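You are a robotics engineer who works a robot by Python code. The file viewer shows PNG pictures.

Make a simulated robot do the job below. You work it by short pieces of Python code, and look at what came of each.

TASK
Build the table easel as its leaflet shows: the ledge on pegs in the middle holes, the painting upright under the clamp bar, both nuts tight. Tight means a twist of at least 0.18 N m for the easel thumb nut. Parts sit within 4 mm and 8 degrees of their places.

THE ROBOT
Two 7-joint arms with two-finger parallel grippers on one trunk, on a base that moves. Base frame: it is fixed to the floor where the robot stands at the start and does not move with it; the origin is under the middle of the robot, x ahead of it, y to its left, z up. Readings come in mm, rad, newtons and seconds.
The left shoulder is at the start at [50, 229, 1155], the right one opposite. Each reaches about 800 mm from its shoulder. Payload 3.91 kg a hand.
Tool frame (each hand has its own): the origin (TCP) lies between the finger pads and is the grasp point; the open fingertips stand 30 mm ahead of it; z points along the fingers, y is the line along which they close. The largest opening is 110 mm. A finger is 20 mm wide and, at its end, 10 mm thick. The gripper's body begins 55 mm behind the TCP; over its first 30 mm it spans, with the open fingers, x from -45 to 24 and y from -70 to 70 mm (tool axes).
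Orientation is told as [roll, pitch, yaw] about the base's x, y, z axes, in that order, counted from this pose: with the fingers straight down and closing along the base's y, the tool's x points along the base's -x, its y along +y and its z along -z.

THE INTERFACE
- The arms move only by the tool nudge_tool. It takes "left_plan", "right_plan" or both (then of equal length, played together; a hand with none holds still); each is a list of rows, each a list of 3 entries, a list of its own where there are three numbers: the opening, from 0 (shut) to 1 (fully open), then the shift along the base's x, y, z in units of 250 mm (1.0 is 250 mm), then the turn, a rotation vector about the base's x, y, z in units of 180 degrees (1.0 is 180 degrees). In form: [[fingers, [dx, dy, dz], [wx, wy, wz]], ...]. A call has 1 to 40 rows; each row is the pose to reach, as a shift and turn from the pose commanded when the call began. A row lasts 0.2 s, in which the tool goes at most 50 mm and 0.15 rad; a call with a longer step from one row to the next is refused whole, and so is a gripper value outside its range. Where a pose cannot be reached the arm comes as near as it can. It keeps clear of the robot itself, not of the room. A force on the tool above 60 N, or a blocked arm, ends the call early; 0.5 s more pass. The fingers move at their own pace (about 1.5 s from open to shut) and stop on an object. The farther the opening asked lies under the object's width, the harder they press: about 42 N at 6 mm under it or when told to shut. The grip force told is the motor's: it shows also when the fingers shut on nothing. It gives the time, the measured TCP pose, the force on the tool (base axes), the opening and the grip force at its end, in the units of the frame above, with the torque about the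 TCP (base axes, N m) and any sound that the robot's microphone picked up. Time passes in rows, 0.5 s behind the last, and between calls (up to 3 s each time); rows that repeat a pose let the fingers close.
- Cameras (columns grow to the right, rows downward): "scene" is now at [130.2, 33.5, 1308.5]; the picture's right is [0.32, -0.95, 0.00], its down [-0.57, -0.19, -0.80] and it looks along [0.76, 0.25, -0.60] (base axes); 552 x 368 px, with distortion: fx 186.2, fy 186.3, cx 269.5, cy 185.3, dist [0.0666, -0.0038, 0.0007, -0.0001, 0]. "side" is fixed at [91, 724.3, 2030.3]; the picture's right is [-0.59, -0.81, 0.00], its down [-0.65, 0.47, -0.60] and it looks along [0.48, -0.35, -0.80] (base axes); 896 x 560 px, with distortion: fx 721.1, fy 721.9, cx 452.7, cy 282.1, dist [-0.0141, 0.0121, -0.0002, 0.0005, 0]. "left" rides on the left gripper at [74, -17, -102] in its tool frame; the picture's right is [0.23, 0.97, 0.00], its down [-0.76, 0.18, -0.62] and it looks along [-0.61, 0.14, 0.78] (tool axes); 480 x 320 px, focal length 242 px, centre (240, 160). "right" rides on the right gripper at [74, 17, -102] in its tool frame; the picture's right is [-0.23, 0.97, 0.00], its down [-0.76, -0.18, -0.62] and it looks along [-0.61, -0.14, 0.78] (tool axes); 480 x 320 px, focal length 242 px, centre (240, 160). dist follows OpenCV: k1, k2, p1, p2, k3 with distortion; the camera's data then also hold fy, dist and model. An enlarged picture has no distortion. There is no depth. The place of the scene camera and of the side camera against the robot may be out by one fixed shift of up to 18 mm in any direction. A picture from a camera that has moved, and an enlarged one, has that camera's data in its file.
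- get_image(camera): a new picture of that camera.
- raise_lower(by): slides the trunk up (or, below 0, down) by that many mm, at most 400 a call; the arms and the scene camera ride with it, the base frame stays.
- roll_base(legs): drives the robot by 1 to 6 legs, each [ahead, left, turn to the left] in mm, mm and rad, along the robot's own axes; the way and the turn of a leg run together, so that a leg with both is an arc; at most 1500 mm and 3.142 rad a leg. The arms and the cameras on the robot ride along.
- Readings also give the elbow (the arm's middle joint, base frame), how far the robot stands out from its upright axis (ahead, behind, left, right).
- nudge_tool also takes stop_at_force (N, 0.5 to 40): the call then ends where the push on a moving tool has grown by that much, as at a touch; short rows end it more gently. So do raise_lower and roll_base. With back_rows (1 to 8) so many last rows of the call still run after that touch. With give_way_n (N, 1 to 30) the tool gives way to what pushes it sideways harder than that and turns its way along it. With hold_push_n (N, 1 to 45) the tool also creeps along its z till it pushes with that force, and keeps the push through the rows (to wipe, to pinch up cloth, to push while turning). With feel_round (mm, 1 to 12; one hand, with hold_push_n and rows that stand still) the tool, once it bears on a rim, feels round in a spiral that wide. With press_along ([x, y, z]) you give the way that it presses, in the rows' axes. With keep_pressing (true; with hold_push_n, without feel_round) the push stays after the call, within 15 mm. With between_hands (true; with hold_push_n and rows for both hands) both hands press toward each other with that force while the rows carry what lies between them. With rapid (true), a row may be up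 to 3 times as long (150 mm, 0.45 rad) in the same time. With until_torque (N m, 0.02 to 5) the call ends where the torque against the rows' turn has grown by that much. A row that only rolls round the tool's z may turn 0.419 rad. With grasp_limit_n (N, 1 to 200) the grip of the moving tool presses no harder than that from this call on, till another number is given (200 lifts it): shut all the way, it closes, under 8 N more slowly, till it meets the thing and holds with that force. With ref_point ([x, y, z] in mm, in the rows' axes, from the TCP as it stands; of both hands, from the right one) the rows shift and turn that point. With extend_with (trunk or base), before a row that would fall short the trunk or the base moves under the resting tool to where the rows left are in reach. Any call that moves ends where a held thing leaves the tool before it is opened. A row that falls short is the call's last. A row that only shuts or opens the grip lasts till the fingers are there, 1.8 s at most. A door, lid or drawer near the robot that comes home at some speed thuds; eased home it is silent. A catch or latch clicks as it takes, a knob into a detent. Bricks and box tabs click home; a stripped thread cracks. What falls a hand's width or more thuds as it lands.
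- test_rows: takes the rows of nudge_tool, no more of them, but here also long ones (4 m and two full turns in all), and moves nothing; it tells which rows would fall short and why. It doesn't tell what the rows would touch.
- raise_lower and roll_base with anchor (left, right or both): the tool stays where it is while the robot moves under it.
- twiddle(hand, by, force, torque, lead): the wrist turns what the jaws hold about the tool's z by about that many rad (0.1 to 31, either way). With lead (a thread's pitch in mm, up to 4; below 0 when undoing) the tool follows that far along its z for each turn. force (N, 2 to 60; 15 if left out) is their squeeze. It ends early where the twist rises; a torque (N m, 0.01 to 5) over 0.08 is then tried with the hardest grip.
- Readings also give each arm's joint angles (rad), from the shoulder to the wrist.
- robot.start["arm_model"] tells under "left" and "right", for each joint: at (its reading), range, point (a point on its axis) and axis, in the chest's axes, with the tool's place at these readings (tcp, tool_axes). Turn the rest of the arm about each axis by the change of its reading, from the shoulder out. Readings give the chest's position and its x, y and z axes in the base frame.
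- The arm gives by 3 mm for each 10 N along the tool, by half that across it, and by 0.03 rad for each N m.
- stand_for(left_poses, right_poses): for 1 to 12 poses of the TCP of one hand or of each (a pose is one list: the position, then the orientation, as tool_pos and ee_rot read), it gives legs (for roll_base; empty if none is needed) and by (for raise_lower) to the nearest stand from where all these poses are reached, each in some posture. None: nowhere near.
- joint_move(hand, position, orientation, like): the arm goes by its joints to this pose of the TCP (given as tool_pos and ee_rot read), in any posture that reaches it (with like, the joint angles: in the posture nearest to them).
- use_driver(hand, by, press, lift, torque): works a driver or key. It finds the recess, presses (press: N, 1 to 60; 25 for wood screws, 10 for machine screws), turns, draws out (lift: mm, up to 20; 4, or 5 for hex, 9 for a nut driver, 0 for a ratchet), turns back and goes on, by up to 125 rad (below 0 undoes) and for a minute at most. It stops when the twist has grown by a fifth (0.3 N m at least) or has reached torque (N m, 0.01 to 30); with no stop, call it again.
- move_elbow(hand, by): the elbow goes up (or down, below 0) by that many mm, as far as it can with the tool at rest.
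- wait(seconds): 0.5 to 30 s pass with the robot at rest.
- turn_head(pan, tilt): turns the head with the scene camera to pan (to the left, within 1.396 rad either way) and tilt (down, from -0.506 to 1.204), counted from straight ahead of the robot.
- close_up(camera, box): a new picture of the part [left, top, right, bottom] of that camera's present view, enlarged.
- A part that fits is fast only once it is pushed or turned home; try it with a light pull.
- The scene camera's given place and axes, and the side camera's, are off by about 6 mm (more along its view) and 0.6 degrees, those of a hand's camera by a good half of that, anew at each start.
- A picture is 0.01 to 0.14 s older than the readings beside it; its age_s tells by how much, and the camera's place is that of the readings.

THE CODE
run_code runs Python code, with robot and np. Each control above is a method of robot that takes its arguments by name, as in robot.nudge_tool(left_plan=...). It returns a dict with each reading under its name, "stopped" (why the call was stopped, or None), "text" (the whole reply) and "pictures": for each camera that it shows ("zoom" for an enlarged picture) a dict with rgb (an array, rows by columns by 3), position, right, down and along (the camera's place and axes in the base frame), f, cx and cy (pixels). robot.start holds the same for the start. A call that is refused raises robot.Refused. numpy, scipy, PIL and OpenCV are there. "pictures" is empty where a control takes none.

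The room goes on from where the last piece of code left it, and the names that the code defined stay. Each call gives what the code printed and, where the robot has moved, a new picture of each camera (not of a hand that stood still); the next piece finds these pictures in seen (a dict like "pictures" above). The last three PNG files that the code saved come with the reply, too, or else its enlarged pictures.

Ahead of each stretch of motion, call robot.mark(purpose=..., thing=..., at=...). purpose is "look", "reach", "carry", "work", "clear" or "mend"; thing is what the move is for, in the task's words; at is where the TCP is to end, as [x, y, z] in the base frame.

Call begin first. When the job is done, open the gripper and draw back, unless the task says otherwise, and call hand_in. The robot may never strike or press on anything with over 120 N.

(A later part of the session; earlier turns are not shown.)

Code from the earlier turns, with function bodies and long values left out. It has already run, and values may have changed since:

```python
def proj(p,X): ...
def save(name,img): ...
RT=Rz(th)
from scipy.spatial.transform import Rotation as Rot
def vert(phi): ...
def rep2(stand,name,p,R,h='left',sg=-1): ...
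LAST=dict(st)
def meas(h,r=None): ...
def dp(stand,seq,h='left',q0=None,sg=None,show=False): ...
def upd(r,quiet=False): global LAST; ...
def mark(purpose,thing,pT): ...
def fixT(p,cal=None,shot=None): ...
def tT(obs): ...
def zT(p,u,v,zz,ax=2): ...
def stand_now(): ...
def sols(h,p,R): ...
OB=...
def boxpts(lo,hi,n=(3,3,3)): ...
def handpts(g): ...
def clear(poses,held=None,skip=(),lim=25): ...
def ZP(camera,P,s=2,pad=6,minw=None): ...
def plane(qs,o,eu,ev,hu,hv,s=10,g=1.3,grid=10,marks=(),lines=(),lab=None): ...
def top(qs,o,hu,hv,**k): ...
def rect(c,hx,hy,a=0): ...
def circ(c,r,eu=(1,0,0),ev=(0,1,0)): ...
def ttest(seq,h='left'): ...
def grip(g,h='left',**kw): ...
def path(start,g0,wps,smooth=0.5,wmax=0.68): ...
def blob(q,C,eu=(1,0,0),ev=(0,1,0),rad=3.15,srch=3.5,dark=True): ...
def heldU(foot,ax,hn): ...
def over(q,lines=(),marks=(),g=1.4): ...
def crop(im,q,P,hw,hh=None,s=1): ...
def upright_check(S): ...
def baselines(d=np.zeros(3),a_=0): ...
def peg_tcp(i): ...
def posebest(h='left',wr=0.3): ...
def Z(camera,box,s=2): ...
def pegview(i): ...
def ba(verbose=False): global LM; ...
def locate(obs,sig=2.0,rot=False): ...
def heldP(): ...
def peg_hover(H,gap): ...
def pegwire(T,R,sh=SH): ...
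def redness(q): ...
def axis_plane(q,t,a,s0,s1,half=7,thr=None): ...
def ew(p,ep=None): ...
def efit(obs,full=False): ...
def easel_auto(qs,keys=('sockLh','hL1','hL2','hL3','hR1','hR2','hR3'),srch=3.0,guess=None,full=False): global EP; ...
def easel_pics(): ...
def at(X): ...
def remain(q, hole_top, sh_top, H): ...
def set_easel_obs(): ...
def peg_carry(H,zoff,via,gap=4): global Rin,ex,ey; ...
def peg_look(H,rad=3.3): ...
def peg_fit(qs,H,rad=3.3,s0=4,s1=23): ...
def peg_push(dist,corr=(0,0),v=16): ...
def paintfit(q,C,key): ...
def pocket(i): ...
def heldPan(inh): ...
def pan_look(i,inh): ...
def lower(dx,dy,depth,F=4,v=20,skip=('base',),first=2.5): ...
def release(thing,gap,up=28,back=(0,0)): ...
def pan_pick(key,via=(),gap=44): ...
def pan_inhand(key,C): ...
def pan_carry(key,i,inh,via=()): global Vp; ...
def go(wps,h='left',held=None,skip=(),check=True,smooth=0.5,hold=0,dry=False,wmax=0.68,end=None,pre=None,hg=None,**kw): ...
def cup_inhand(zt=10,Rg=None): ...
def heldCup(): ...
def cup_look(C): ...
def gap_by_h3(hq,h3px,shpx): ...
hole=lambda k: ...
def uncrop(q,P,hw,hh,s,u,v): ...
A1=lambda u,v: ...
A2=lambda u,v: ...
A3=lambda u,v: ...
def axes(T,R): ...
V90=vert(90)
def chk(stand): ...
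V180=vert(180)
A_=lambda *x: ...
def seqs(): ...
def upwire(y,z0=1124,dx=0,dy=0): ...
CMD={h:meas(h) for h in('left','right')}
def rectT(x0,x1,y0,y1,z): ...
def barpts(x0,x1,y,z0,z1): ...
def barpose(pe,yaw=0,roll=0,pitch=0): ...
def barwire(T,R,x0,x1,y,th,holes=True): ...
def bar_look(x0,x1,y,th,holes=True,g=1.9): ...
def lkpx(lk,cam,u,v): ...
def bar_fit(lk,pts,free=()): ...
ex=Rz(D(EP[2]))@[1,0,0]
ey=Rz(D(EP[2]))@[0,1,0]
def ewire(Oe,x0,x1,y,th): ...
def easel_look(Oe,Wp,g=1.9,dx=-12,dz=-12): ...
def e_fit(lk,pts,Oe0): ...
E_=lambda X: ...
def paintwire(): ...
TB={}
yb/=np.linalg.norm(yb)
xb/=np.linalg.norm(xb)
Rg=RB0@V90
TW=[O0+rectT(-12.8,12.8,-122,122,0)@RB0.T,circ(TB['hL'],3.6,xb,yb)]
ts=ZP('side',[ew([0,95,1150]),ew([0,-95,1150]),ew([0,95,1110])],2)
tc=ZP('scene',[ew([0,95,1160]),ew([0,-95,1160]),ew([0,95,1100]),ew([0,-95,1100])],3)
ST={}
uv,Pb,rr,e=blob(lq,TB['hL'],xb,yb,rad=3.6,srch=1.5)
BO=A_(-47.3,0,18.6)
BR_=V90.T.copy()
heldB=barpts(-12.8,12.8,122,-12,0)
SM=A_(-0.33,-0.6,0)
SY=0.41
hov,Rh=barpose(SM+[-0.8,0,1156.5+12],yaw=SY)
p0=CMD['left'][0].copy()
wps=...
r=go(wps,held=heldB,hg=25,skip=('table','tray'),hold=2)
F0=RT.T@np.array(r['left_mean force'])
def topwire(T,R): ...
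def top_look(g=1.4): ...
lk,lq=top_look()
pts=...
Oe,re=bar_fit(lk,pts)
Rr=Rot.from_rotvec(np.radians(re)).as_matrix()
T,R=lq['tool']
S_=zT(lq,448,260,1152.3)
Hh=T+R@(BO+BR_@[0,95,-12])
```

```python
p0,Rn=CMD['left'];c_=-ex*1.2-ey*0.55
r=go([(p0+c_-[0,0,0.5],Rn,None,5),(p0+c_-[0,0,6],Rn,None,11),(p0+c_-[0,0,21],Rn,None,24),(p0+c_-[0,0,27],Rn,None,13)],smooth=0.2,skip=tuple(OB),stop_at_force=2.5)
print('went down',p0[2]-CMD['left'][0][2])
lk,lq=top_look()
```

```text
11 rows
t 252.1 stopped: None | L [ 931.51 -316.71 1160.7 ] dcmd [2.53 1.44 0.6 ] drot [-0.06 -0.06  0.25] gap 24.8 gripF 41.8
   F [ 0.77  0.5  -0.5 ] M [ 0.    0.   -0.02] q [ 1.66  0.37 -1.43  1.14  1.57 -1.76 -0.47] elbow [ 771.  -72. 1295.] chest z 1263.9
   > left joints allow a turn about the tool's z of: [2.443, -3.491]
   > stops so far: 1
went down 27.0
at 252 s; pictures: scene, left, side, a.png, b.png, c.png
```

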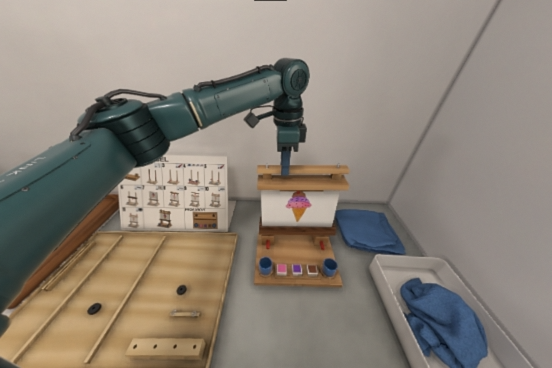

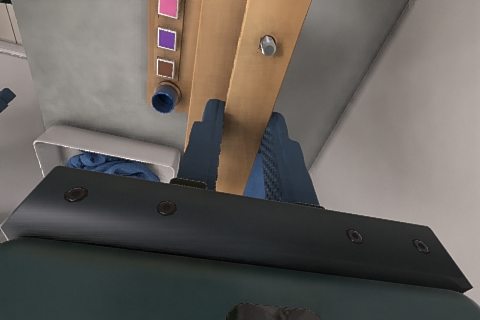

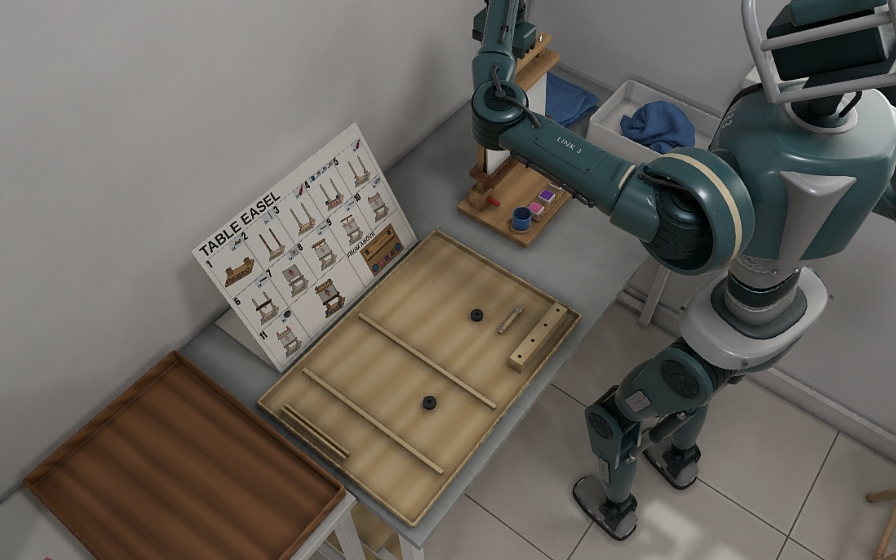

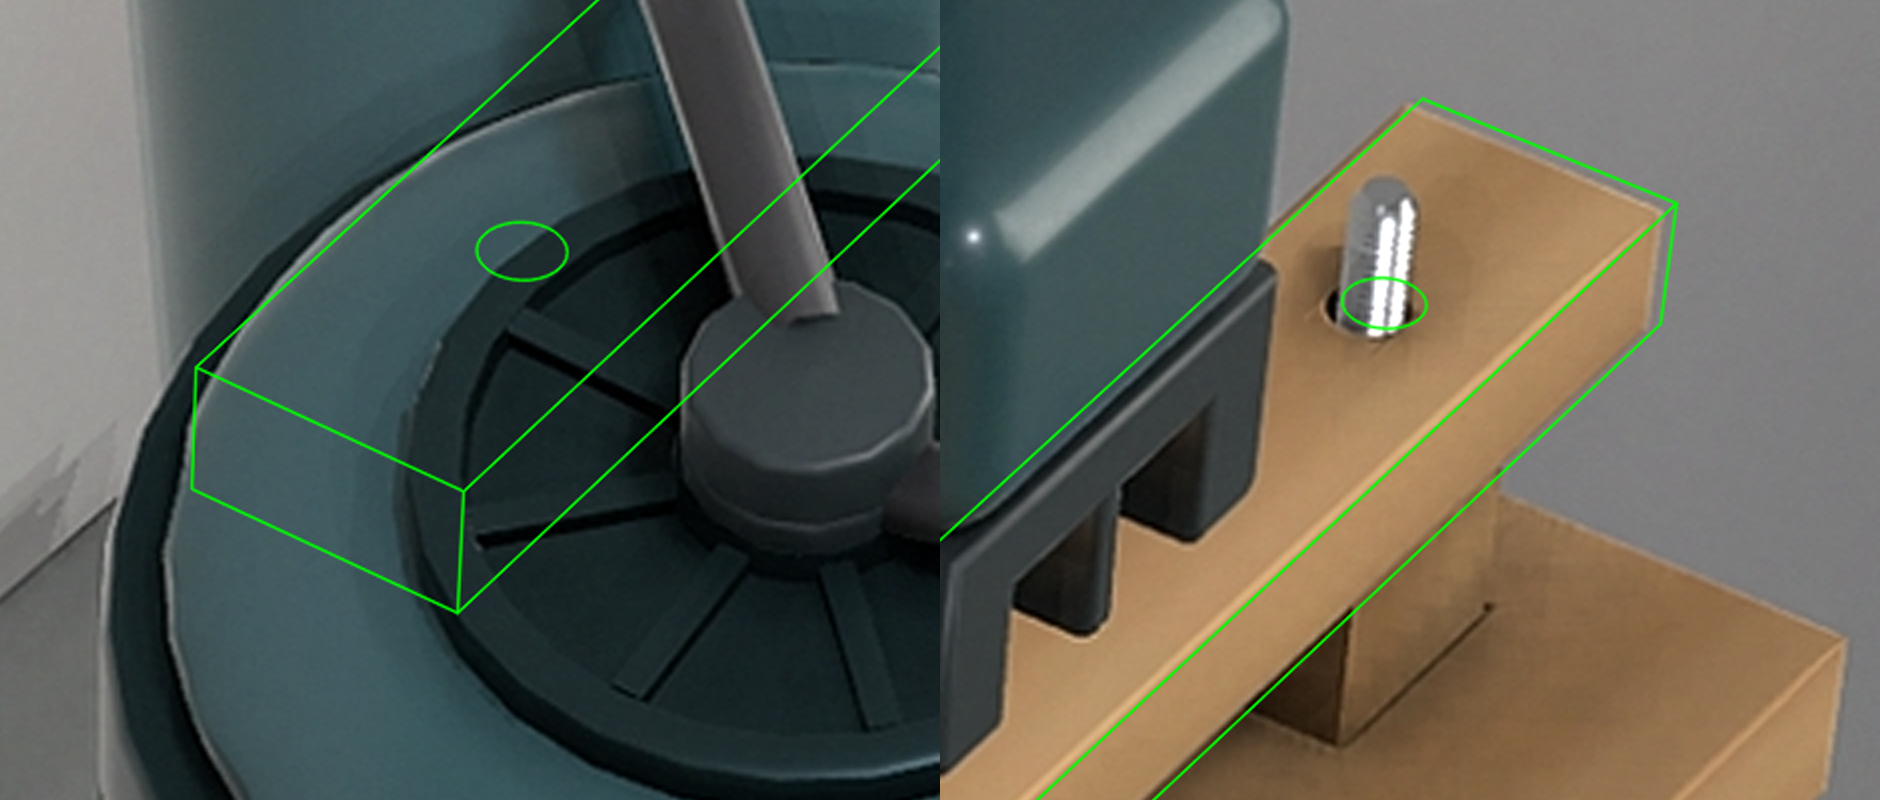

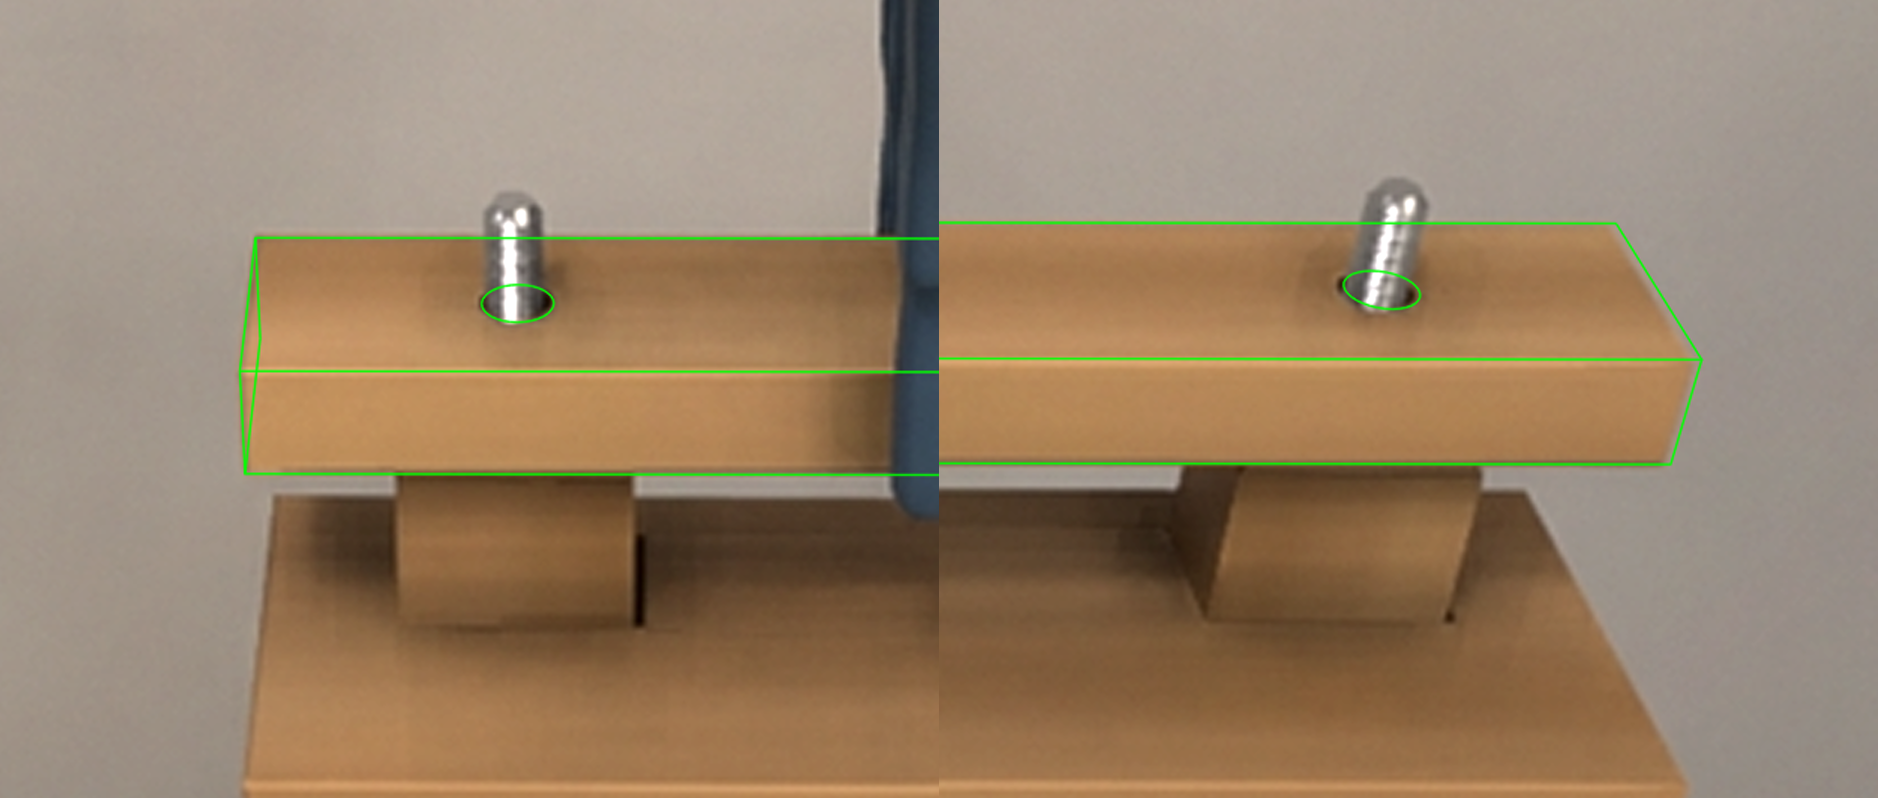

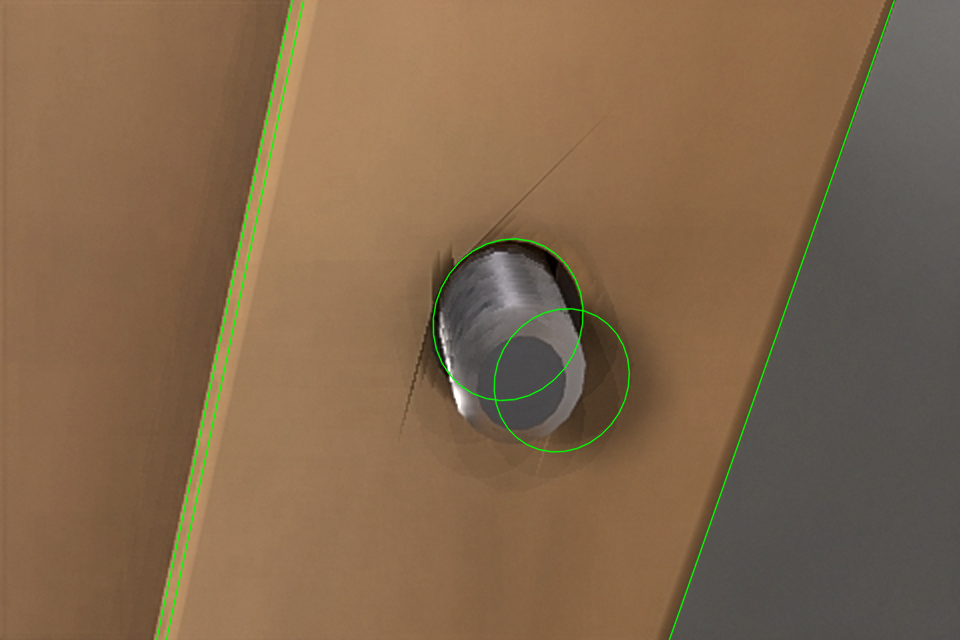

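```python
pts=[('side',1408,103,(12.9,-122,0)),('side',1661,209,(-12.9,-122,0)),('side',1646,331,(-12.9,-122,-12)),
('scene',254,236,(12.9,122,0)),('scene',238,372,(-12.9,122,0)),('scene',244,473,(-12.9,122,-12)),('scene',1610,226,(12.9,-122,0)),('scene',1695,362,(-12.9,-122,0)),('scene',1665,466,(-12.9,-122,-12))]
Oe,re=bar_fit(lk,pts)
wc=A_(715,-45,815)
wa=ZP('side',[wc],2);wb=ZP('scene',[wc],3)
save('a.png',crop(over(wa,[],g=1.4),wa,wc,440,330,2));save('b.png',over(wb,[],g=1.2))
```

```text
res [-0.1  0.   0.2  0.   0.1 -0.1  0.1  0.   0.2 -0.1  0.1  0.1 -0.2 -0.1 -0.   0.  -0.2  0.1]
bar origin in easel [  -0.58   -0.69 1141.08] rot deg [ 0.15 -0.22  0.74]
at 252 s; pictures: a.png, b.png
```

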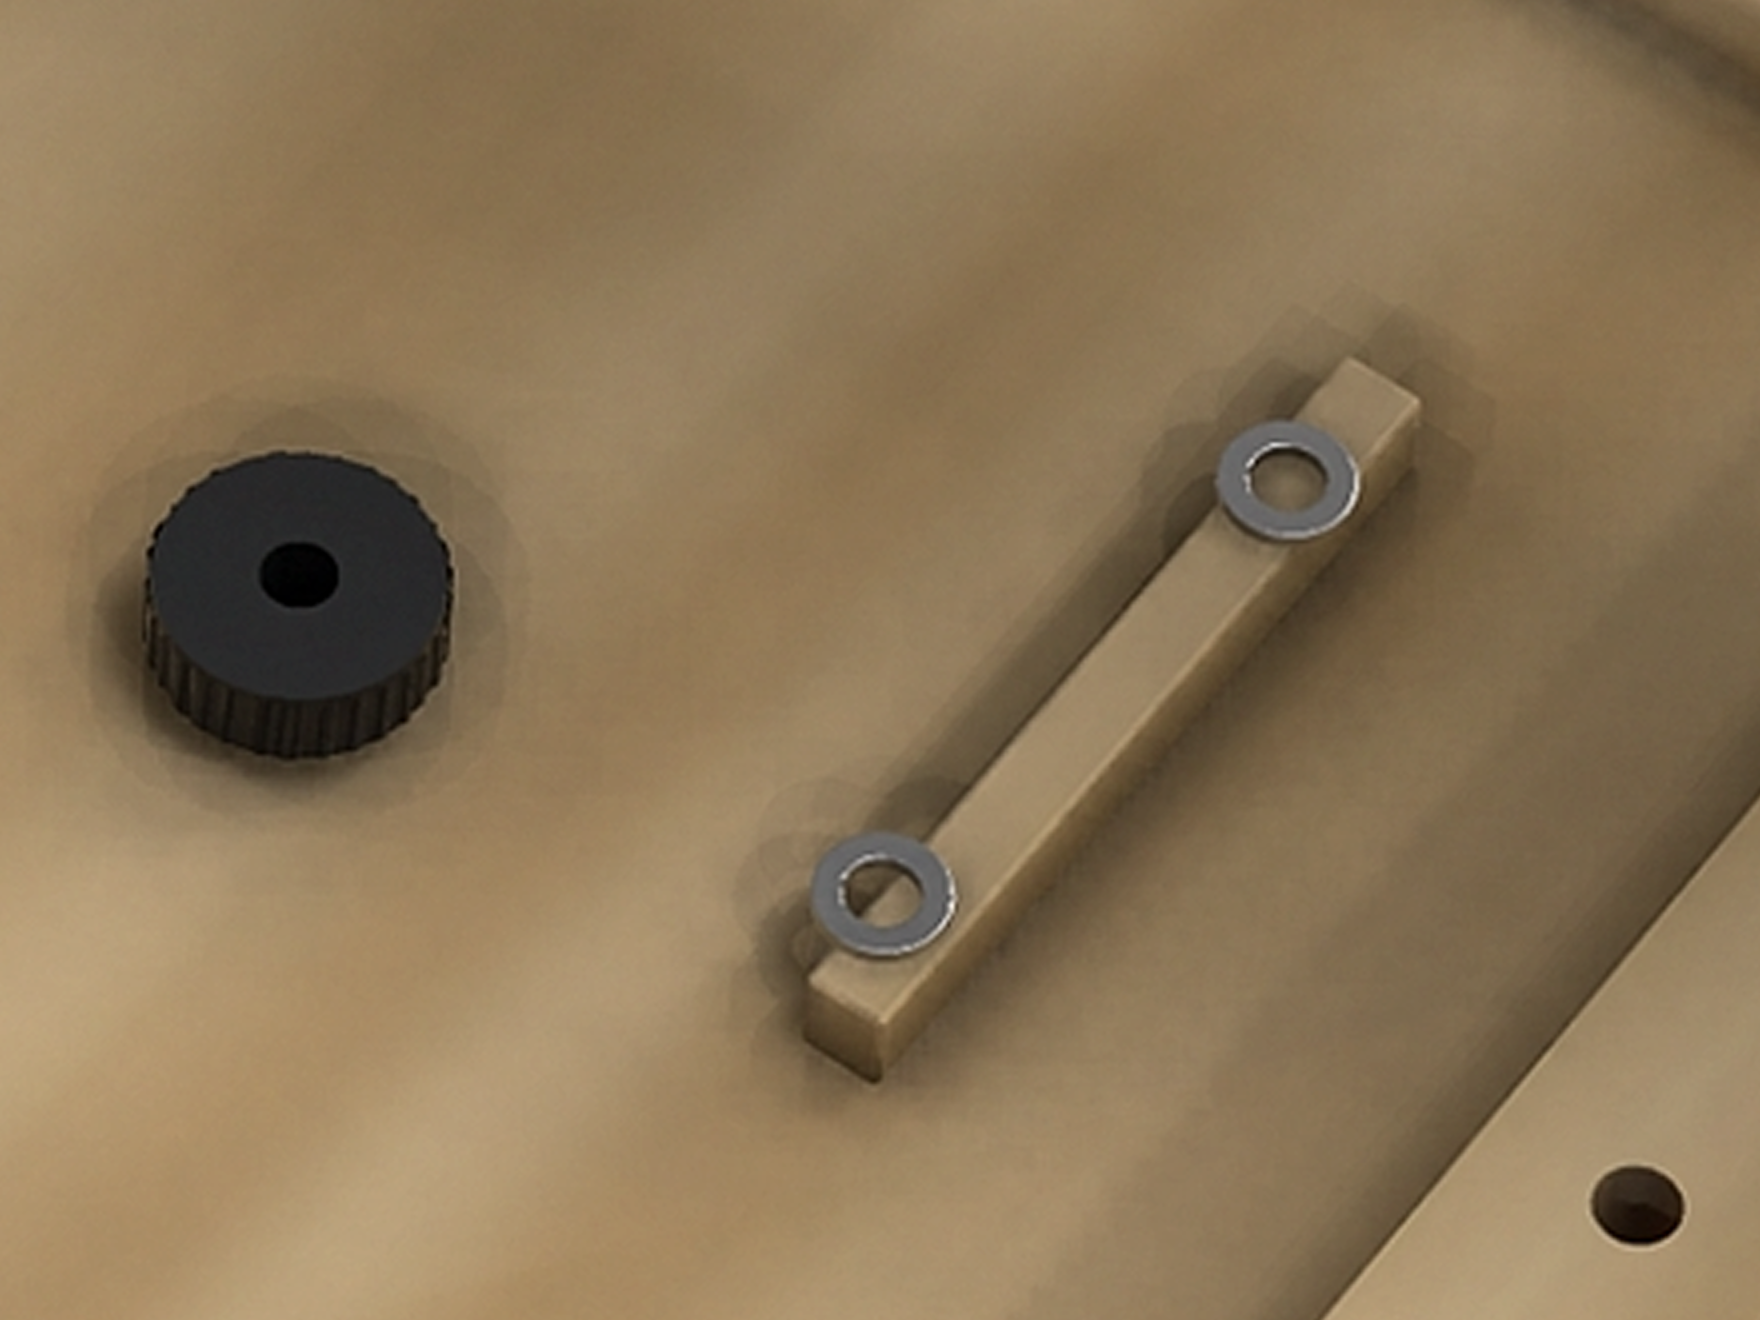

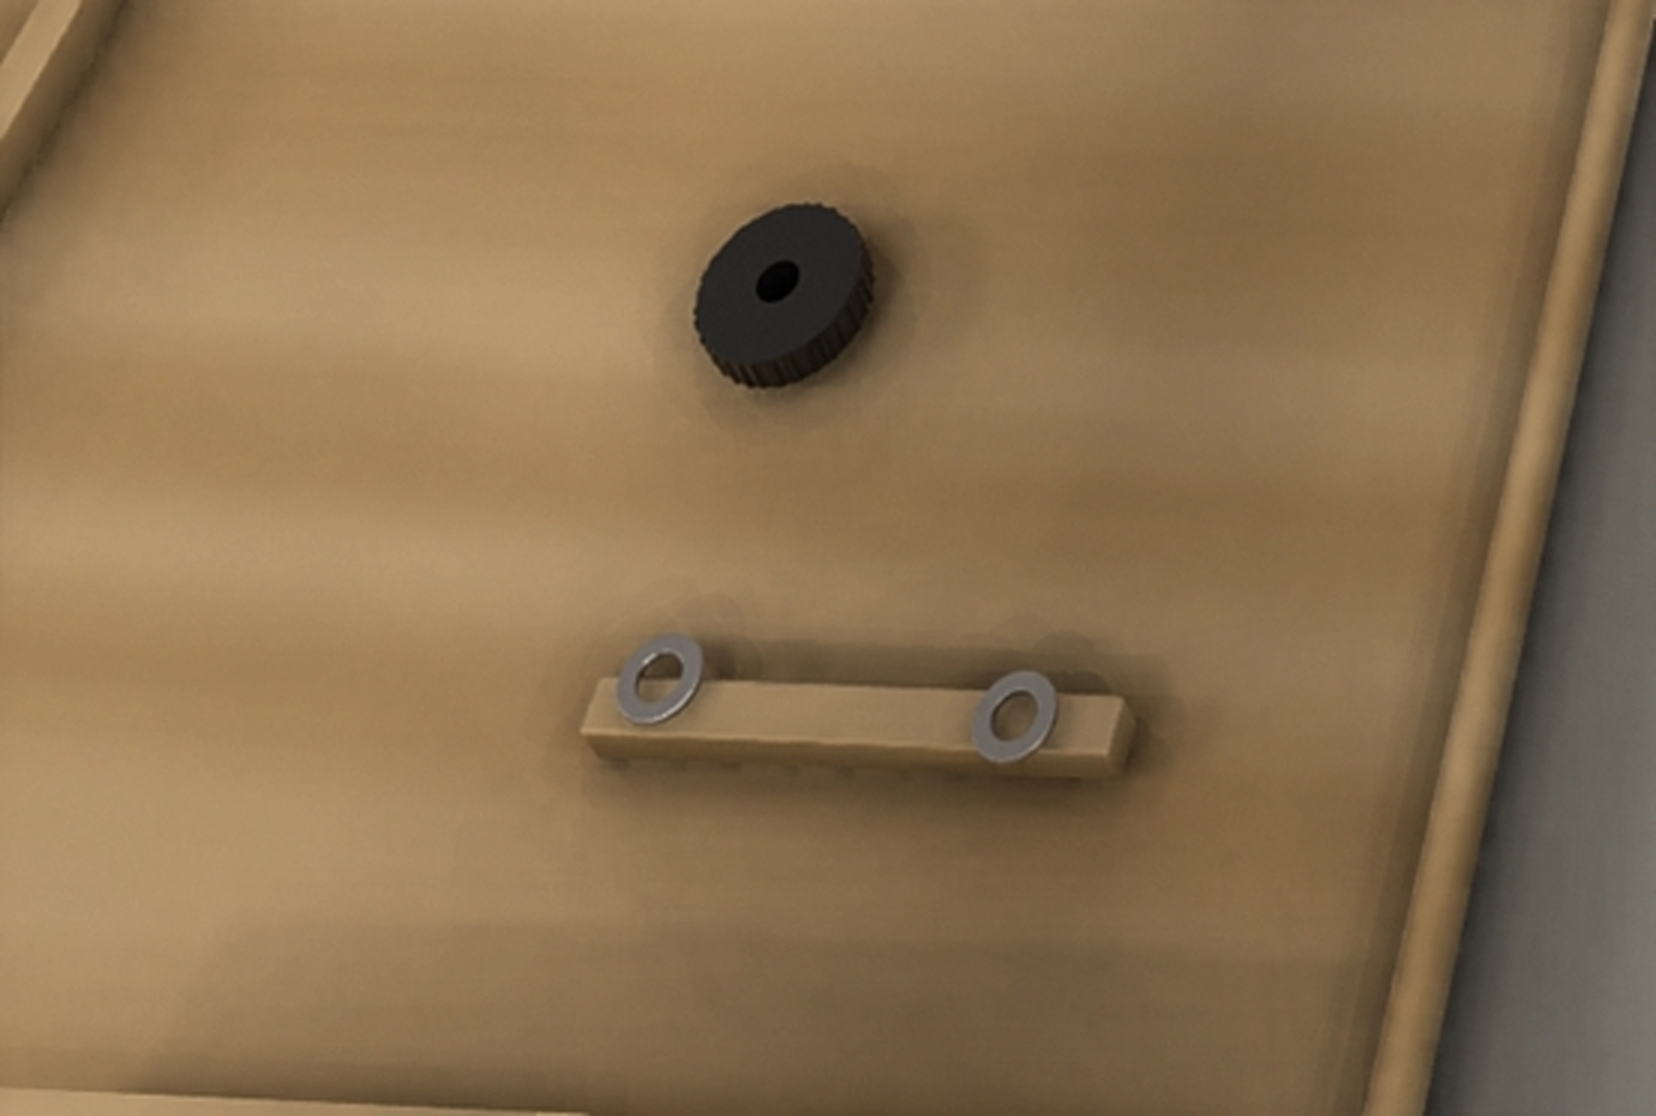

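```python
u0,v0=proj(fixT(wa),wc)[0];WA=lambda u,v:(wa,u0+u/2-440,v0+v/2-330)
WP={}
for k,(s_,c_) in {'wL':((883,890),(659,676)),'wR':((1287,477),(1014,715)),'nutR':((299,575),(778,281)),'rBL':((810,975),(603,679)),'rFL':((885,1022),(582,731)),'rFLb':((880,1082),(602,758)),'rBR':((1350,357),(1123,697)),'rFR':((1421,402),(1107,754))}.items():
    WP[k],e=tT([WA(*s_),(wb,*c_)]);print(k,WP[k],e)
save('a.png',np.hstack([top(wa,WP[k],10,10,s=45,g=1.4,lines=[circ(WP[k],6),circ(WP[k],3.2)]) for k in('wL','wR')]))
save('b.png',np.hstack([top(wb,WP[k],10,10,s=45,g=1.4,lines=[circ(WP[k],6),circ(WP[k],3.2)]) for k in('wL','wR')]))
print(zT(*WA(299,757),WP['nutR'][0]-12.7*0.47,0),zT(*WA(299,699),WP['nutR'][2]))
```

```text
wL [700.95 -25.64 816.24] [0. 0.]
wR [698.08 -80.7  816.13] [0.1 0.1]
nutR [757.79 -20.52 817.45] [0. 0.]
rBL [701.33 -16.3  813.94] [0.3 0.3]
rFL [694.03 -16.36 814.04] [0. 0.]
rFLb [693.91 -16.52 804.58] [0.1 0.1]
rBR [701.67 -95.46 814.13] [0. 0.]
rFR [694.29 -95.48 813.87] [0.1 0.1]
[751.82 -13.1  804.14] [750.35 -10.46 817.45]
at 252 s; pictures: a.png, b.png
```

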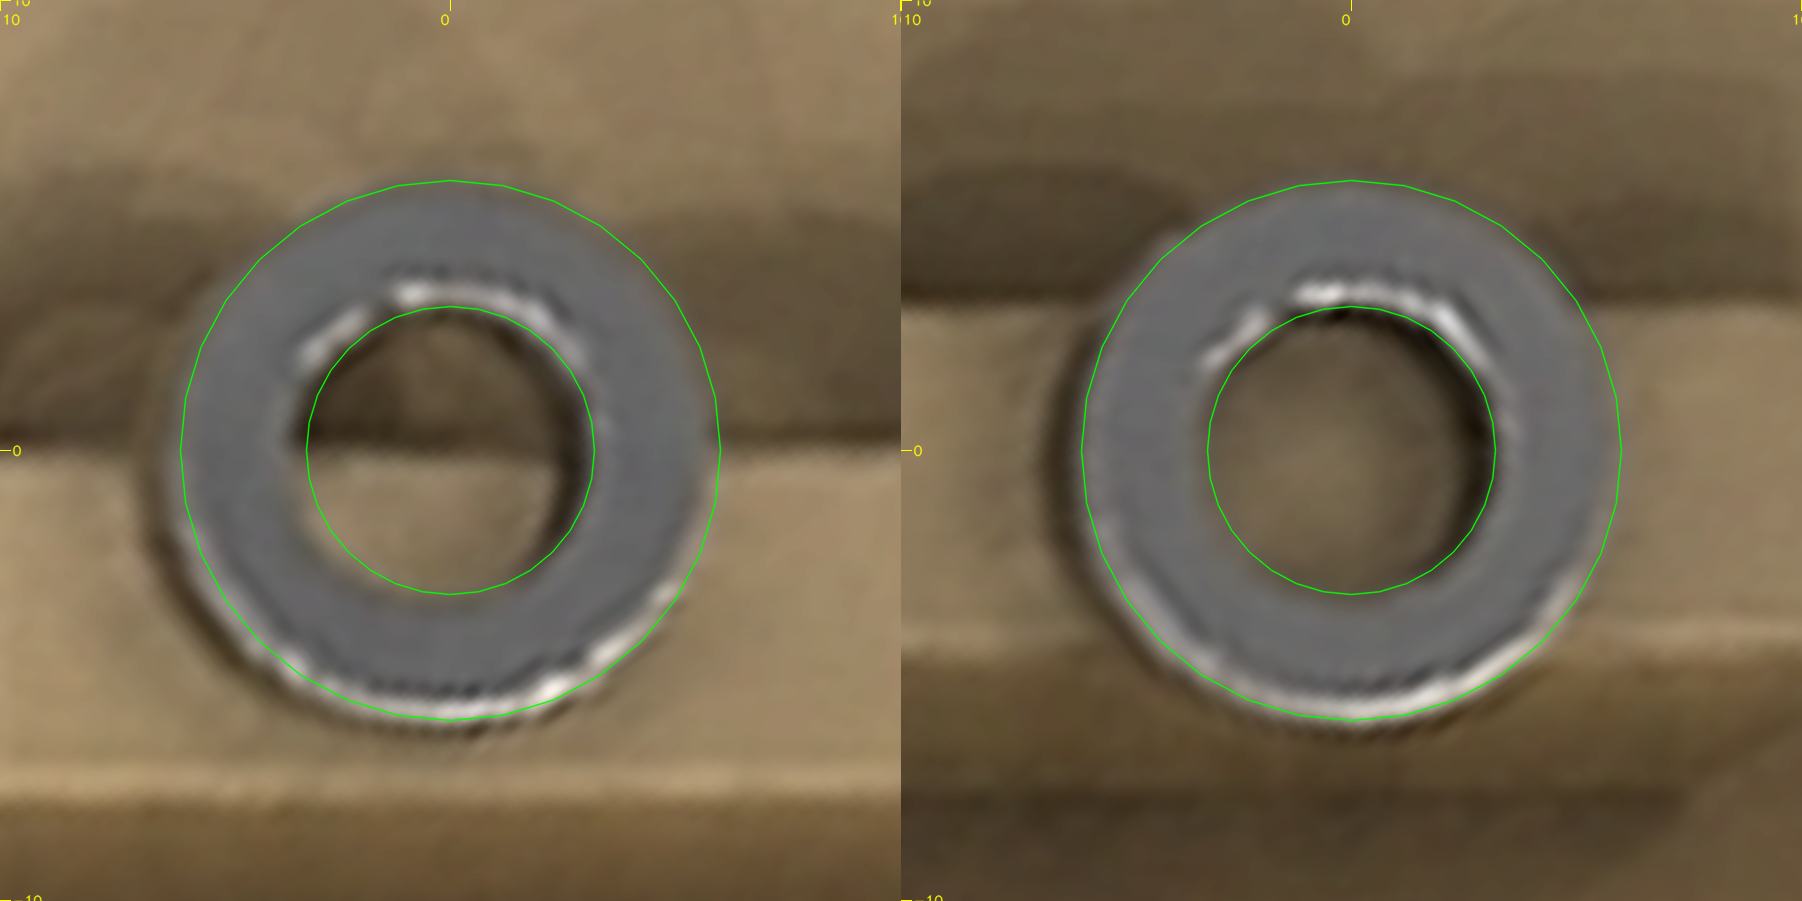

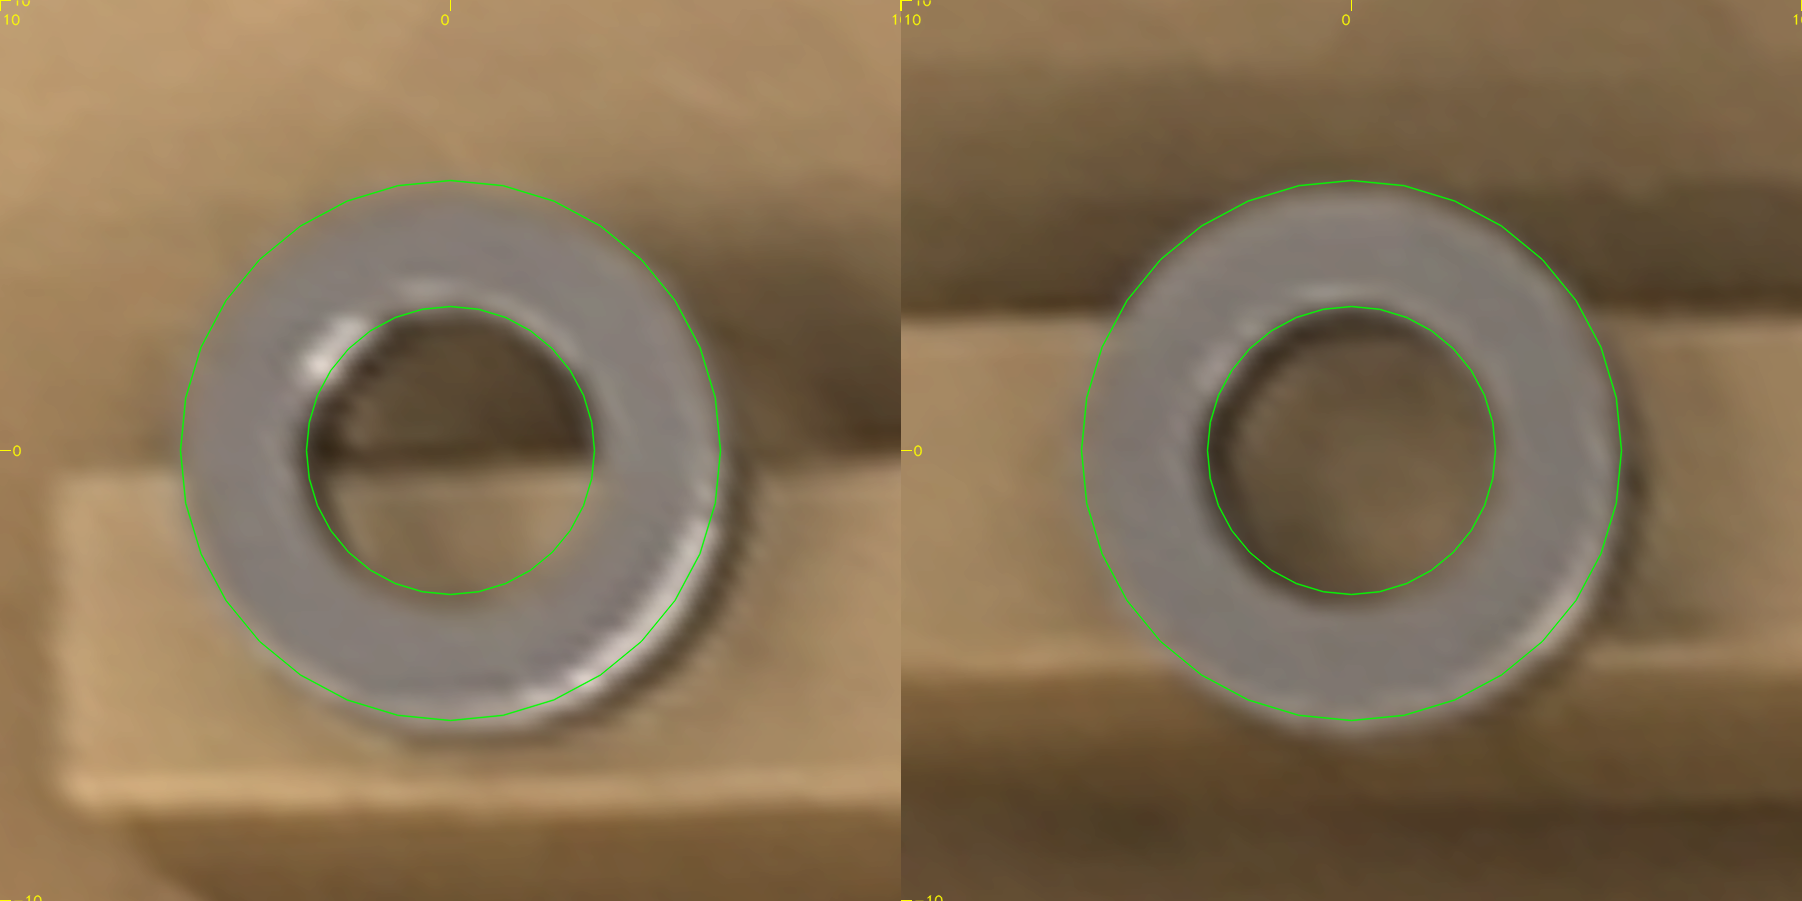

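```python
w=Z('side',[660,0,896,300],2)
Ls=[np.array([[x,-750,1015] for x in(100,300,500,600)]),np.array([[x,-820,1015] for x in(100,300,500,600)])]+[circ(A_(x,-750,1015),5) for x in(300,400,500,600)]
save('a.png',over(w,Ls,g=1.3))
rq=Z('right',[0,0,480,200],2) if False else None
print(meas('right')[0],RT.T@np.array(LAST['right_elbow']),LAST['stands out'])
V270=vert(270)
SQ2={'w1':[(A_(698,-81,842),V90),(A_(715,-110,950),V90),(A_(820,-330,1190),V90),(ew([0,-95,1200]),V90),(ew([0,-95,1170]),V90)],
'n1':[(A_(758,-20,838),V180),(A_(770,-60,950),V180),(A_(820,-330,1190),vert(250)),(ew([0,-95,1200]),V270),(ew([0,-95,1176]),V270),(ew([0,-95,1176]),V180),(ew([0,-95,1176]),V90),(ew([0,-95,1176]),vert(0))],
'n2':[(A_(710,192,838),V180),(A_(730,150,950),V180),(A_(810,-150,1180),vert(250)),(ew([0,95,1200]),V270),(ew([0,95,1176]),V270),(ew([0,95,1176]),V180),(ew([0,95,1176]),V90),(ew([0,95,1176]),vert(0))]}
for st in [(347,-325,-16.2,1264),(347,-335,-16.2,1264),(347,-355,-16.2,1264)]:
    print(st,{k:round(float(dp(st,s,sg=-1)[0]),2) for k,s in SQ2.items()});rep2(st,'studR',ew([0,-95,1190]),V90)
```

```text
[ 457.51 -583.88  820.1 ] [ 146.4  -600.41 1028.2 ] [630.0, 295.0, 389.0, 424.0]
(347, -325, -16.2, 1264) {'w1': 0.21, 'n1': 0.32, 'n2': 0.07}
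studR             0.34 [ 1.9 -0.1 -1.9  0.6  2.  -1.7 -0.7] d=596 elbow [ 733. -239. 1347.] n>0.1: 18
(347, -335, -16.2, 1264) {'w1': 0.21, 'n1': 0.36, 'n2': 0.15}
studR             0.38 [ 1.9 -0.  -2.   0.7  2.1 -1.6 -0.7] d=590 elbow [ 735. -236. 1359.] n>0.1: 17
(347, -355, -16.2, 1264) {'w1': 0.21, 'n1': 0.38, 'n2': 0.05}
studR             0.44 [ 2.   0.  -2.1  0.8  2.2 -1.5 -0.7] d=579 elbow [ 736. -234. 1377.] n>0.1: 16
at 252 s; pictures: a.png
```

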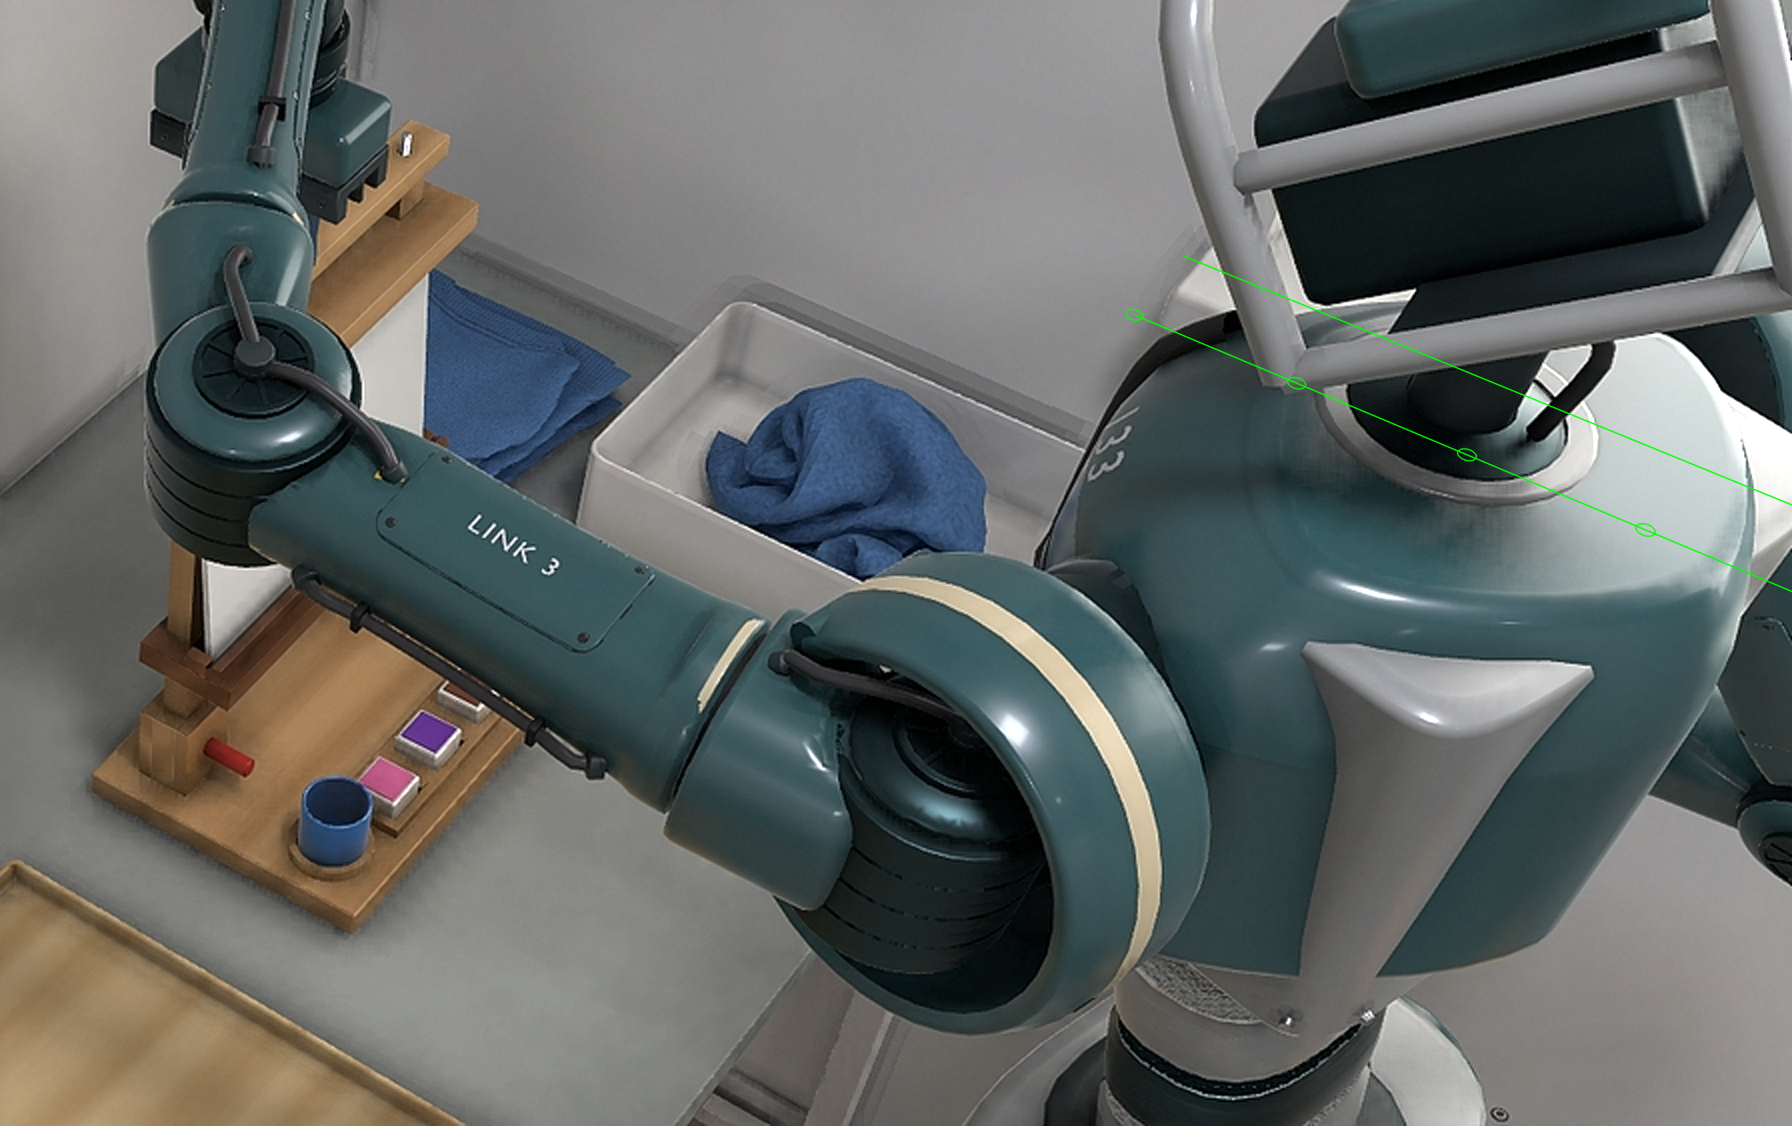

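```python
p0,Ra=CMD['left'];t_=p0+[-62,4,34]
OB['topE']=(A_(915,-488,1128),A_(951,-240,1141));OB['wrail']=(A_(693,-96,804),A_(702,-16,816))
mark('clear','top bar',t_)
r=go([(p0+[-1,0,25],Ra,38,90),(t_,Ra,38,170)],pre=38,smooth=0.35,skip=('paintE','clampE','topE'))
end=A_(700,-31,890)
mark('reach','washer',[698,-80.7,842.5])
r=go([(A_(800,-240,1160),V90,26,190),(A_(725,-75,980),V90,26,220),(end,V90,26,140)])
r=robot.roll_base(legs=[[12,-49,0]],anchor='right');upd(r,True);print(r['stopped'],stand_now())
CMD={h:meas(h) for h in('left','right')};print(CMD['left'][0],CMD['right'][0],RT.T@np.array(LAST['right_elbow']));upd(r)
lq=Z('left',[150,0,350,140],3);save('c.png',over(lq,[circ(WP[k],6) for k in('wL','wR')]+[rectT(693.8,701.8,-95.7,-16.1,814.4)],g=1.1))
```

```text
6 rows
t 254.0 stopped: None | L [ 866.73 -316.39 1194.9 ] dcmd [-0.25 -2.24  0.8 ] drot [-0.05 -0.29  0.25] gap 37.8 gripF 0.1
   F [ 0.49 -0.46  0.6 ] M [ 0.01 -0.    0.04] q [ 1.72  0.45 -1.4   1.43  1.67 -1.82 -0.26] elbow [ 766.  -45. 1308.] chest z 1260.5
   > left joints allow a turn about the tool's z of: [2.618, -3.316]
   > stops so far: 1
15 rows
t 257.3 stopped: None | L [701.47 -32.46 891.8 ] dcmd [ 1.47 -1.46  1.8 ] drot [-0.29  0.06 -0.01] gap 25.7 gripF 0.0
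   F [-0.36 -0.52 -0.7 ] M [-0.04 -0.01 -0.03] q [ 1.    1.46 -1.71  2.23  1.05 -1.07 -0.38] elbow [ 587.  204. 1233.] chest z 1261.9
   > left joints allow a turn about the tool's z of: [2.618, -3.316]
   > stops so far: 1
None [np.float64(346.65909862203324), np.float64(-330.6737354894692), np.float64(-16.202064631903394), np.float64(1261.5)]
[699.13 -80.48 889.6 ] [ 458.45 -581.76  821.  ] [ 144.2  -626.14 1020.5 ]
t 259.0 stopped: None | L [699.13 -80.48 889.6 ] dcmd [0. 0. 0.] drot [0. 0. 0.] gap 25.7 gripF 0.1
   F [ 0.16 -0.15 -0.3 ] M [ 0.02 -0.02  0.01] q [ 1.01  1.46 -1.71  2.23  1.05 -1.08 -0.38] elbow [ 584.  155. 1229.] chest z 1261.5
   > stops so far: 1
at 259 s; pictures: scene, left, side, c.png
```

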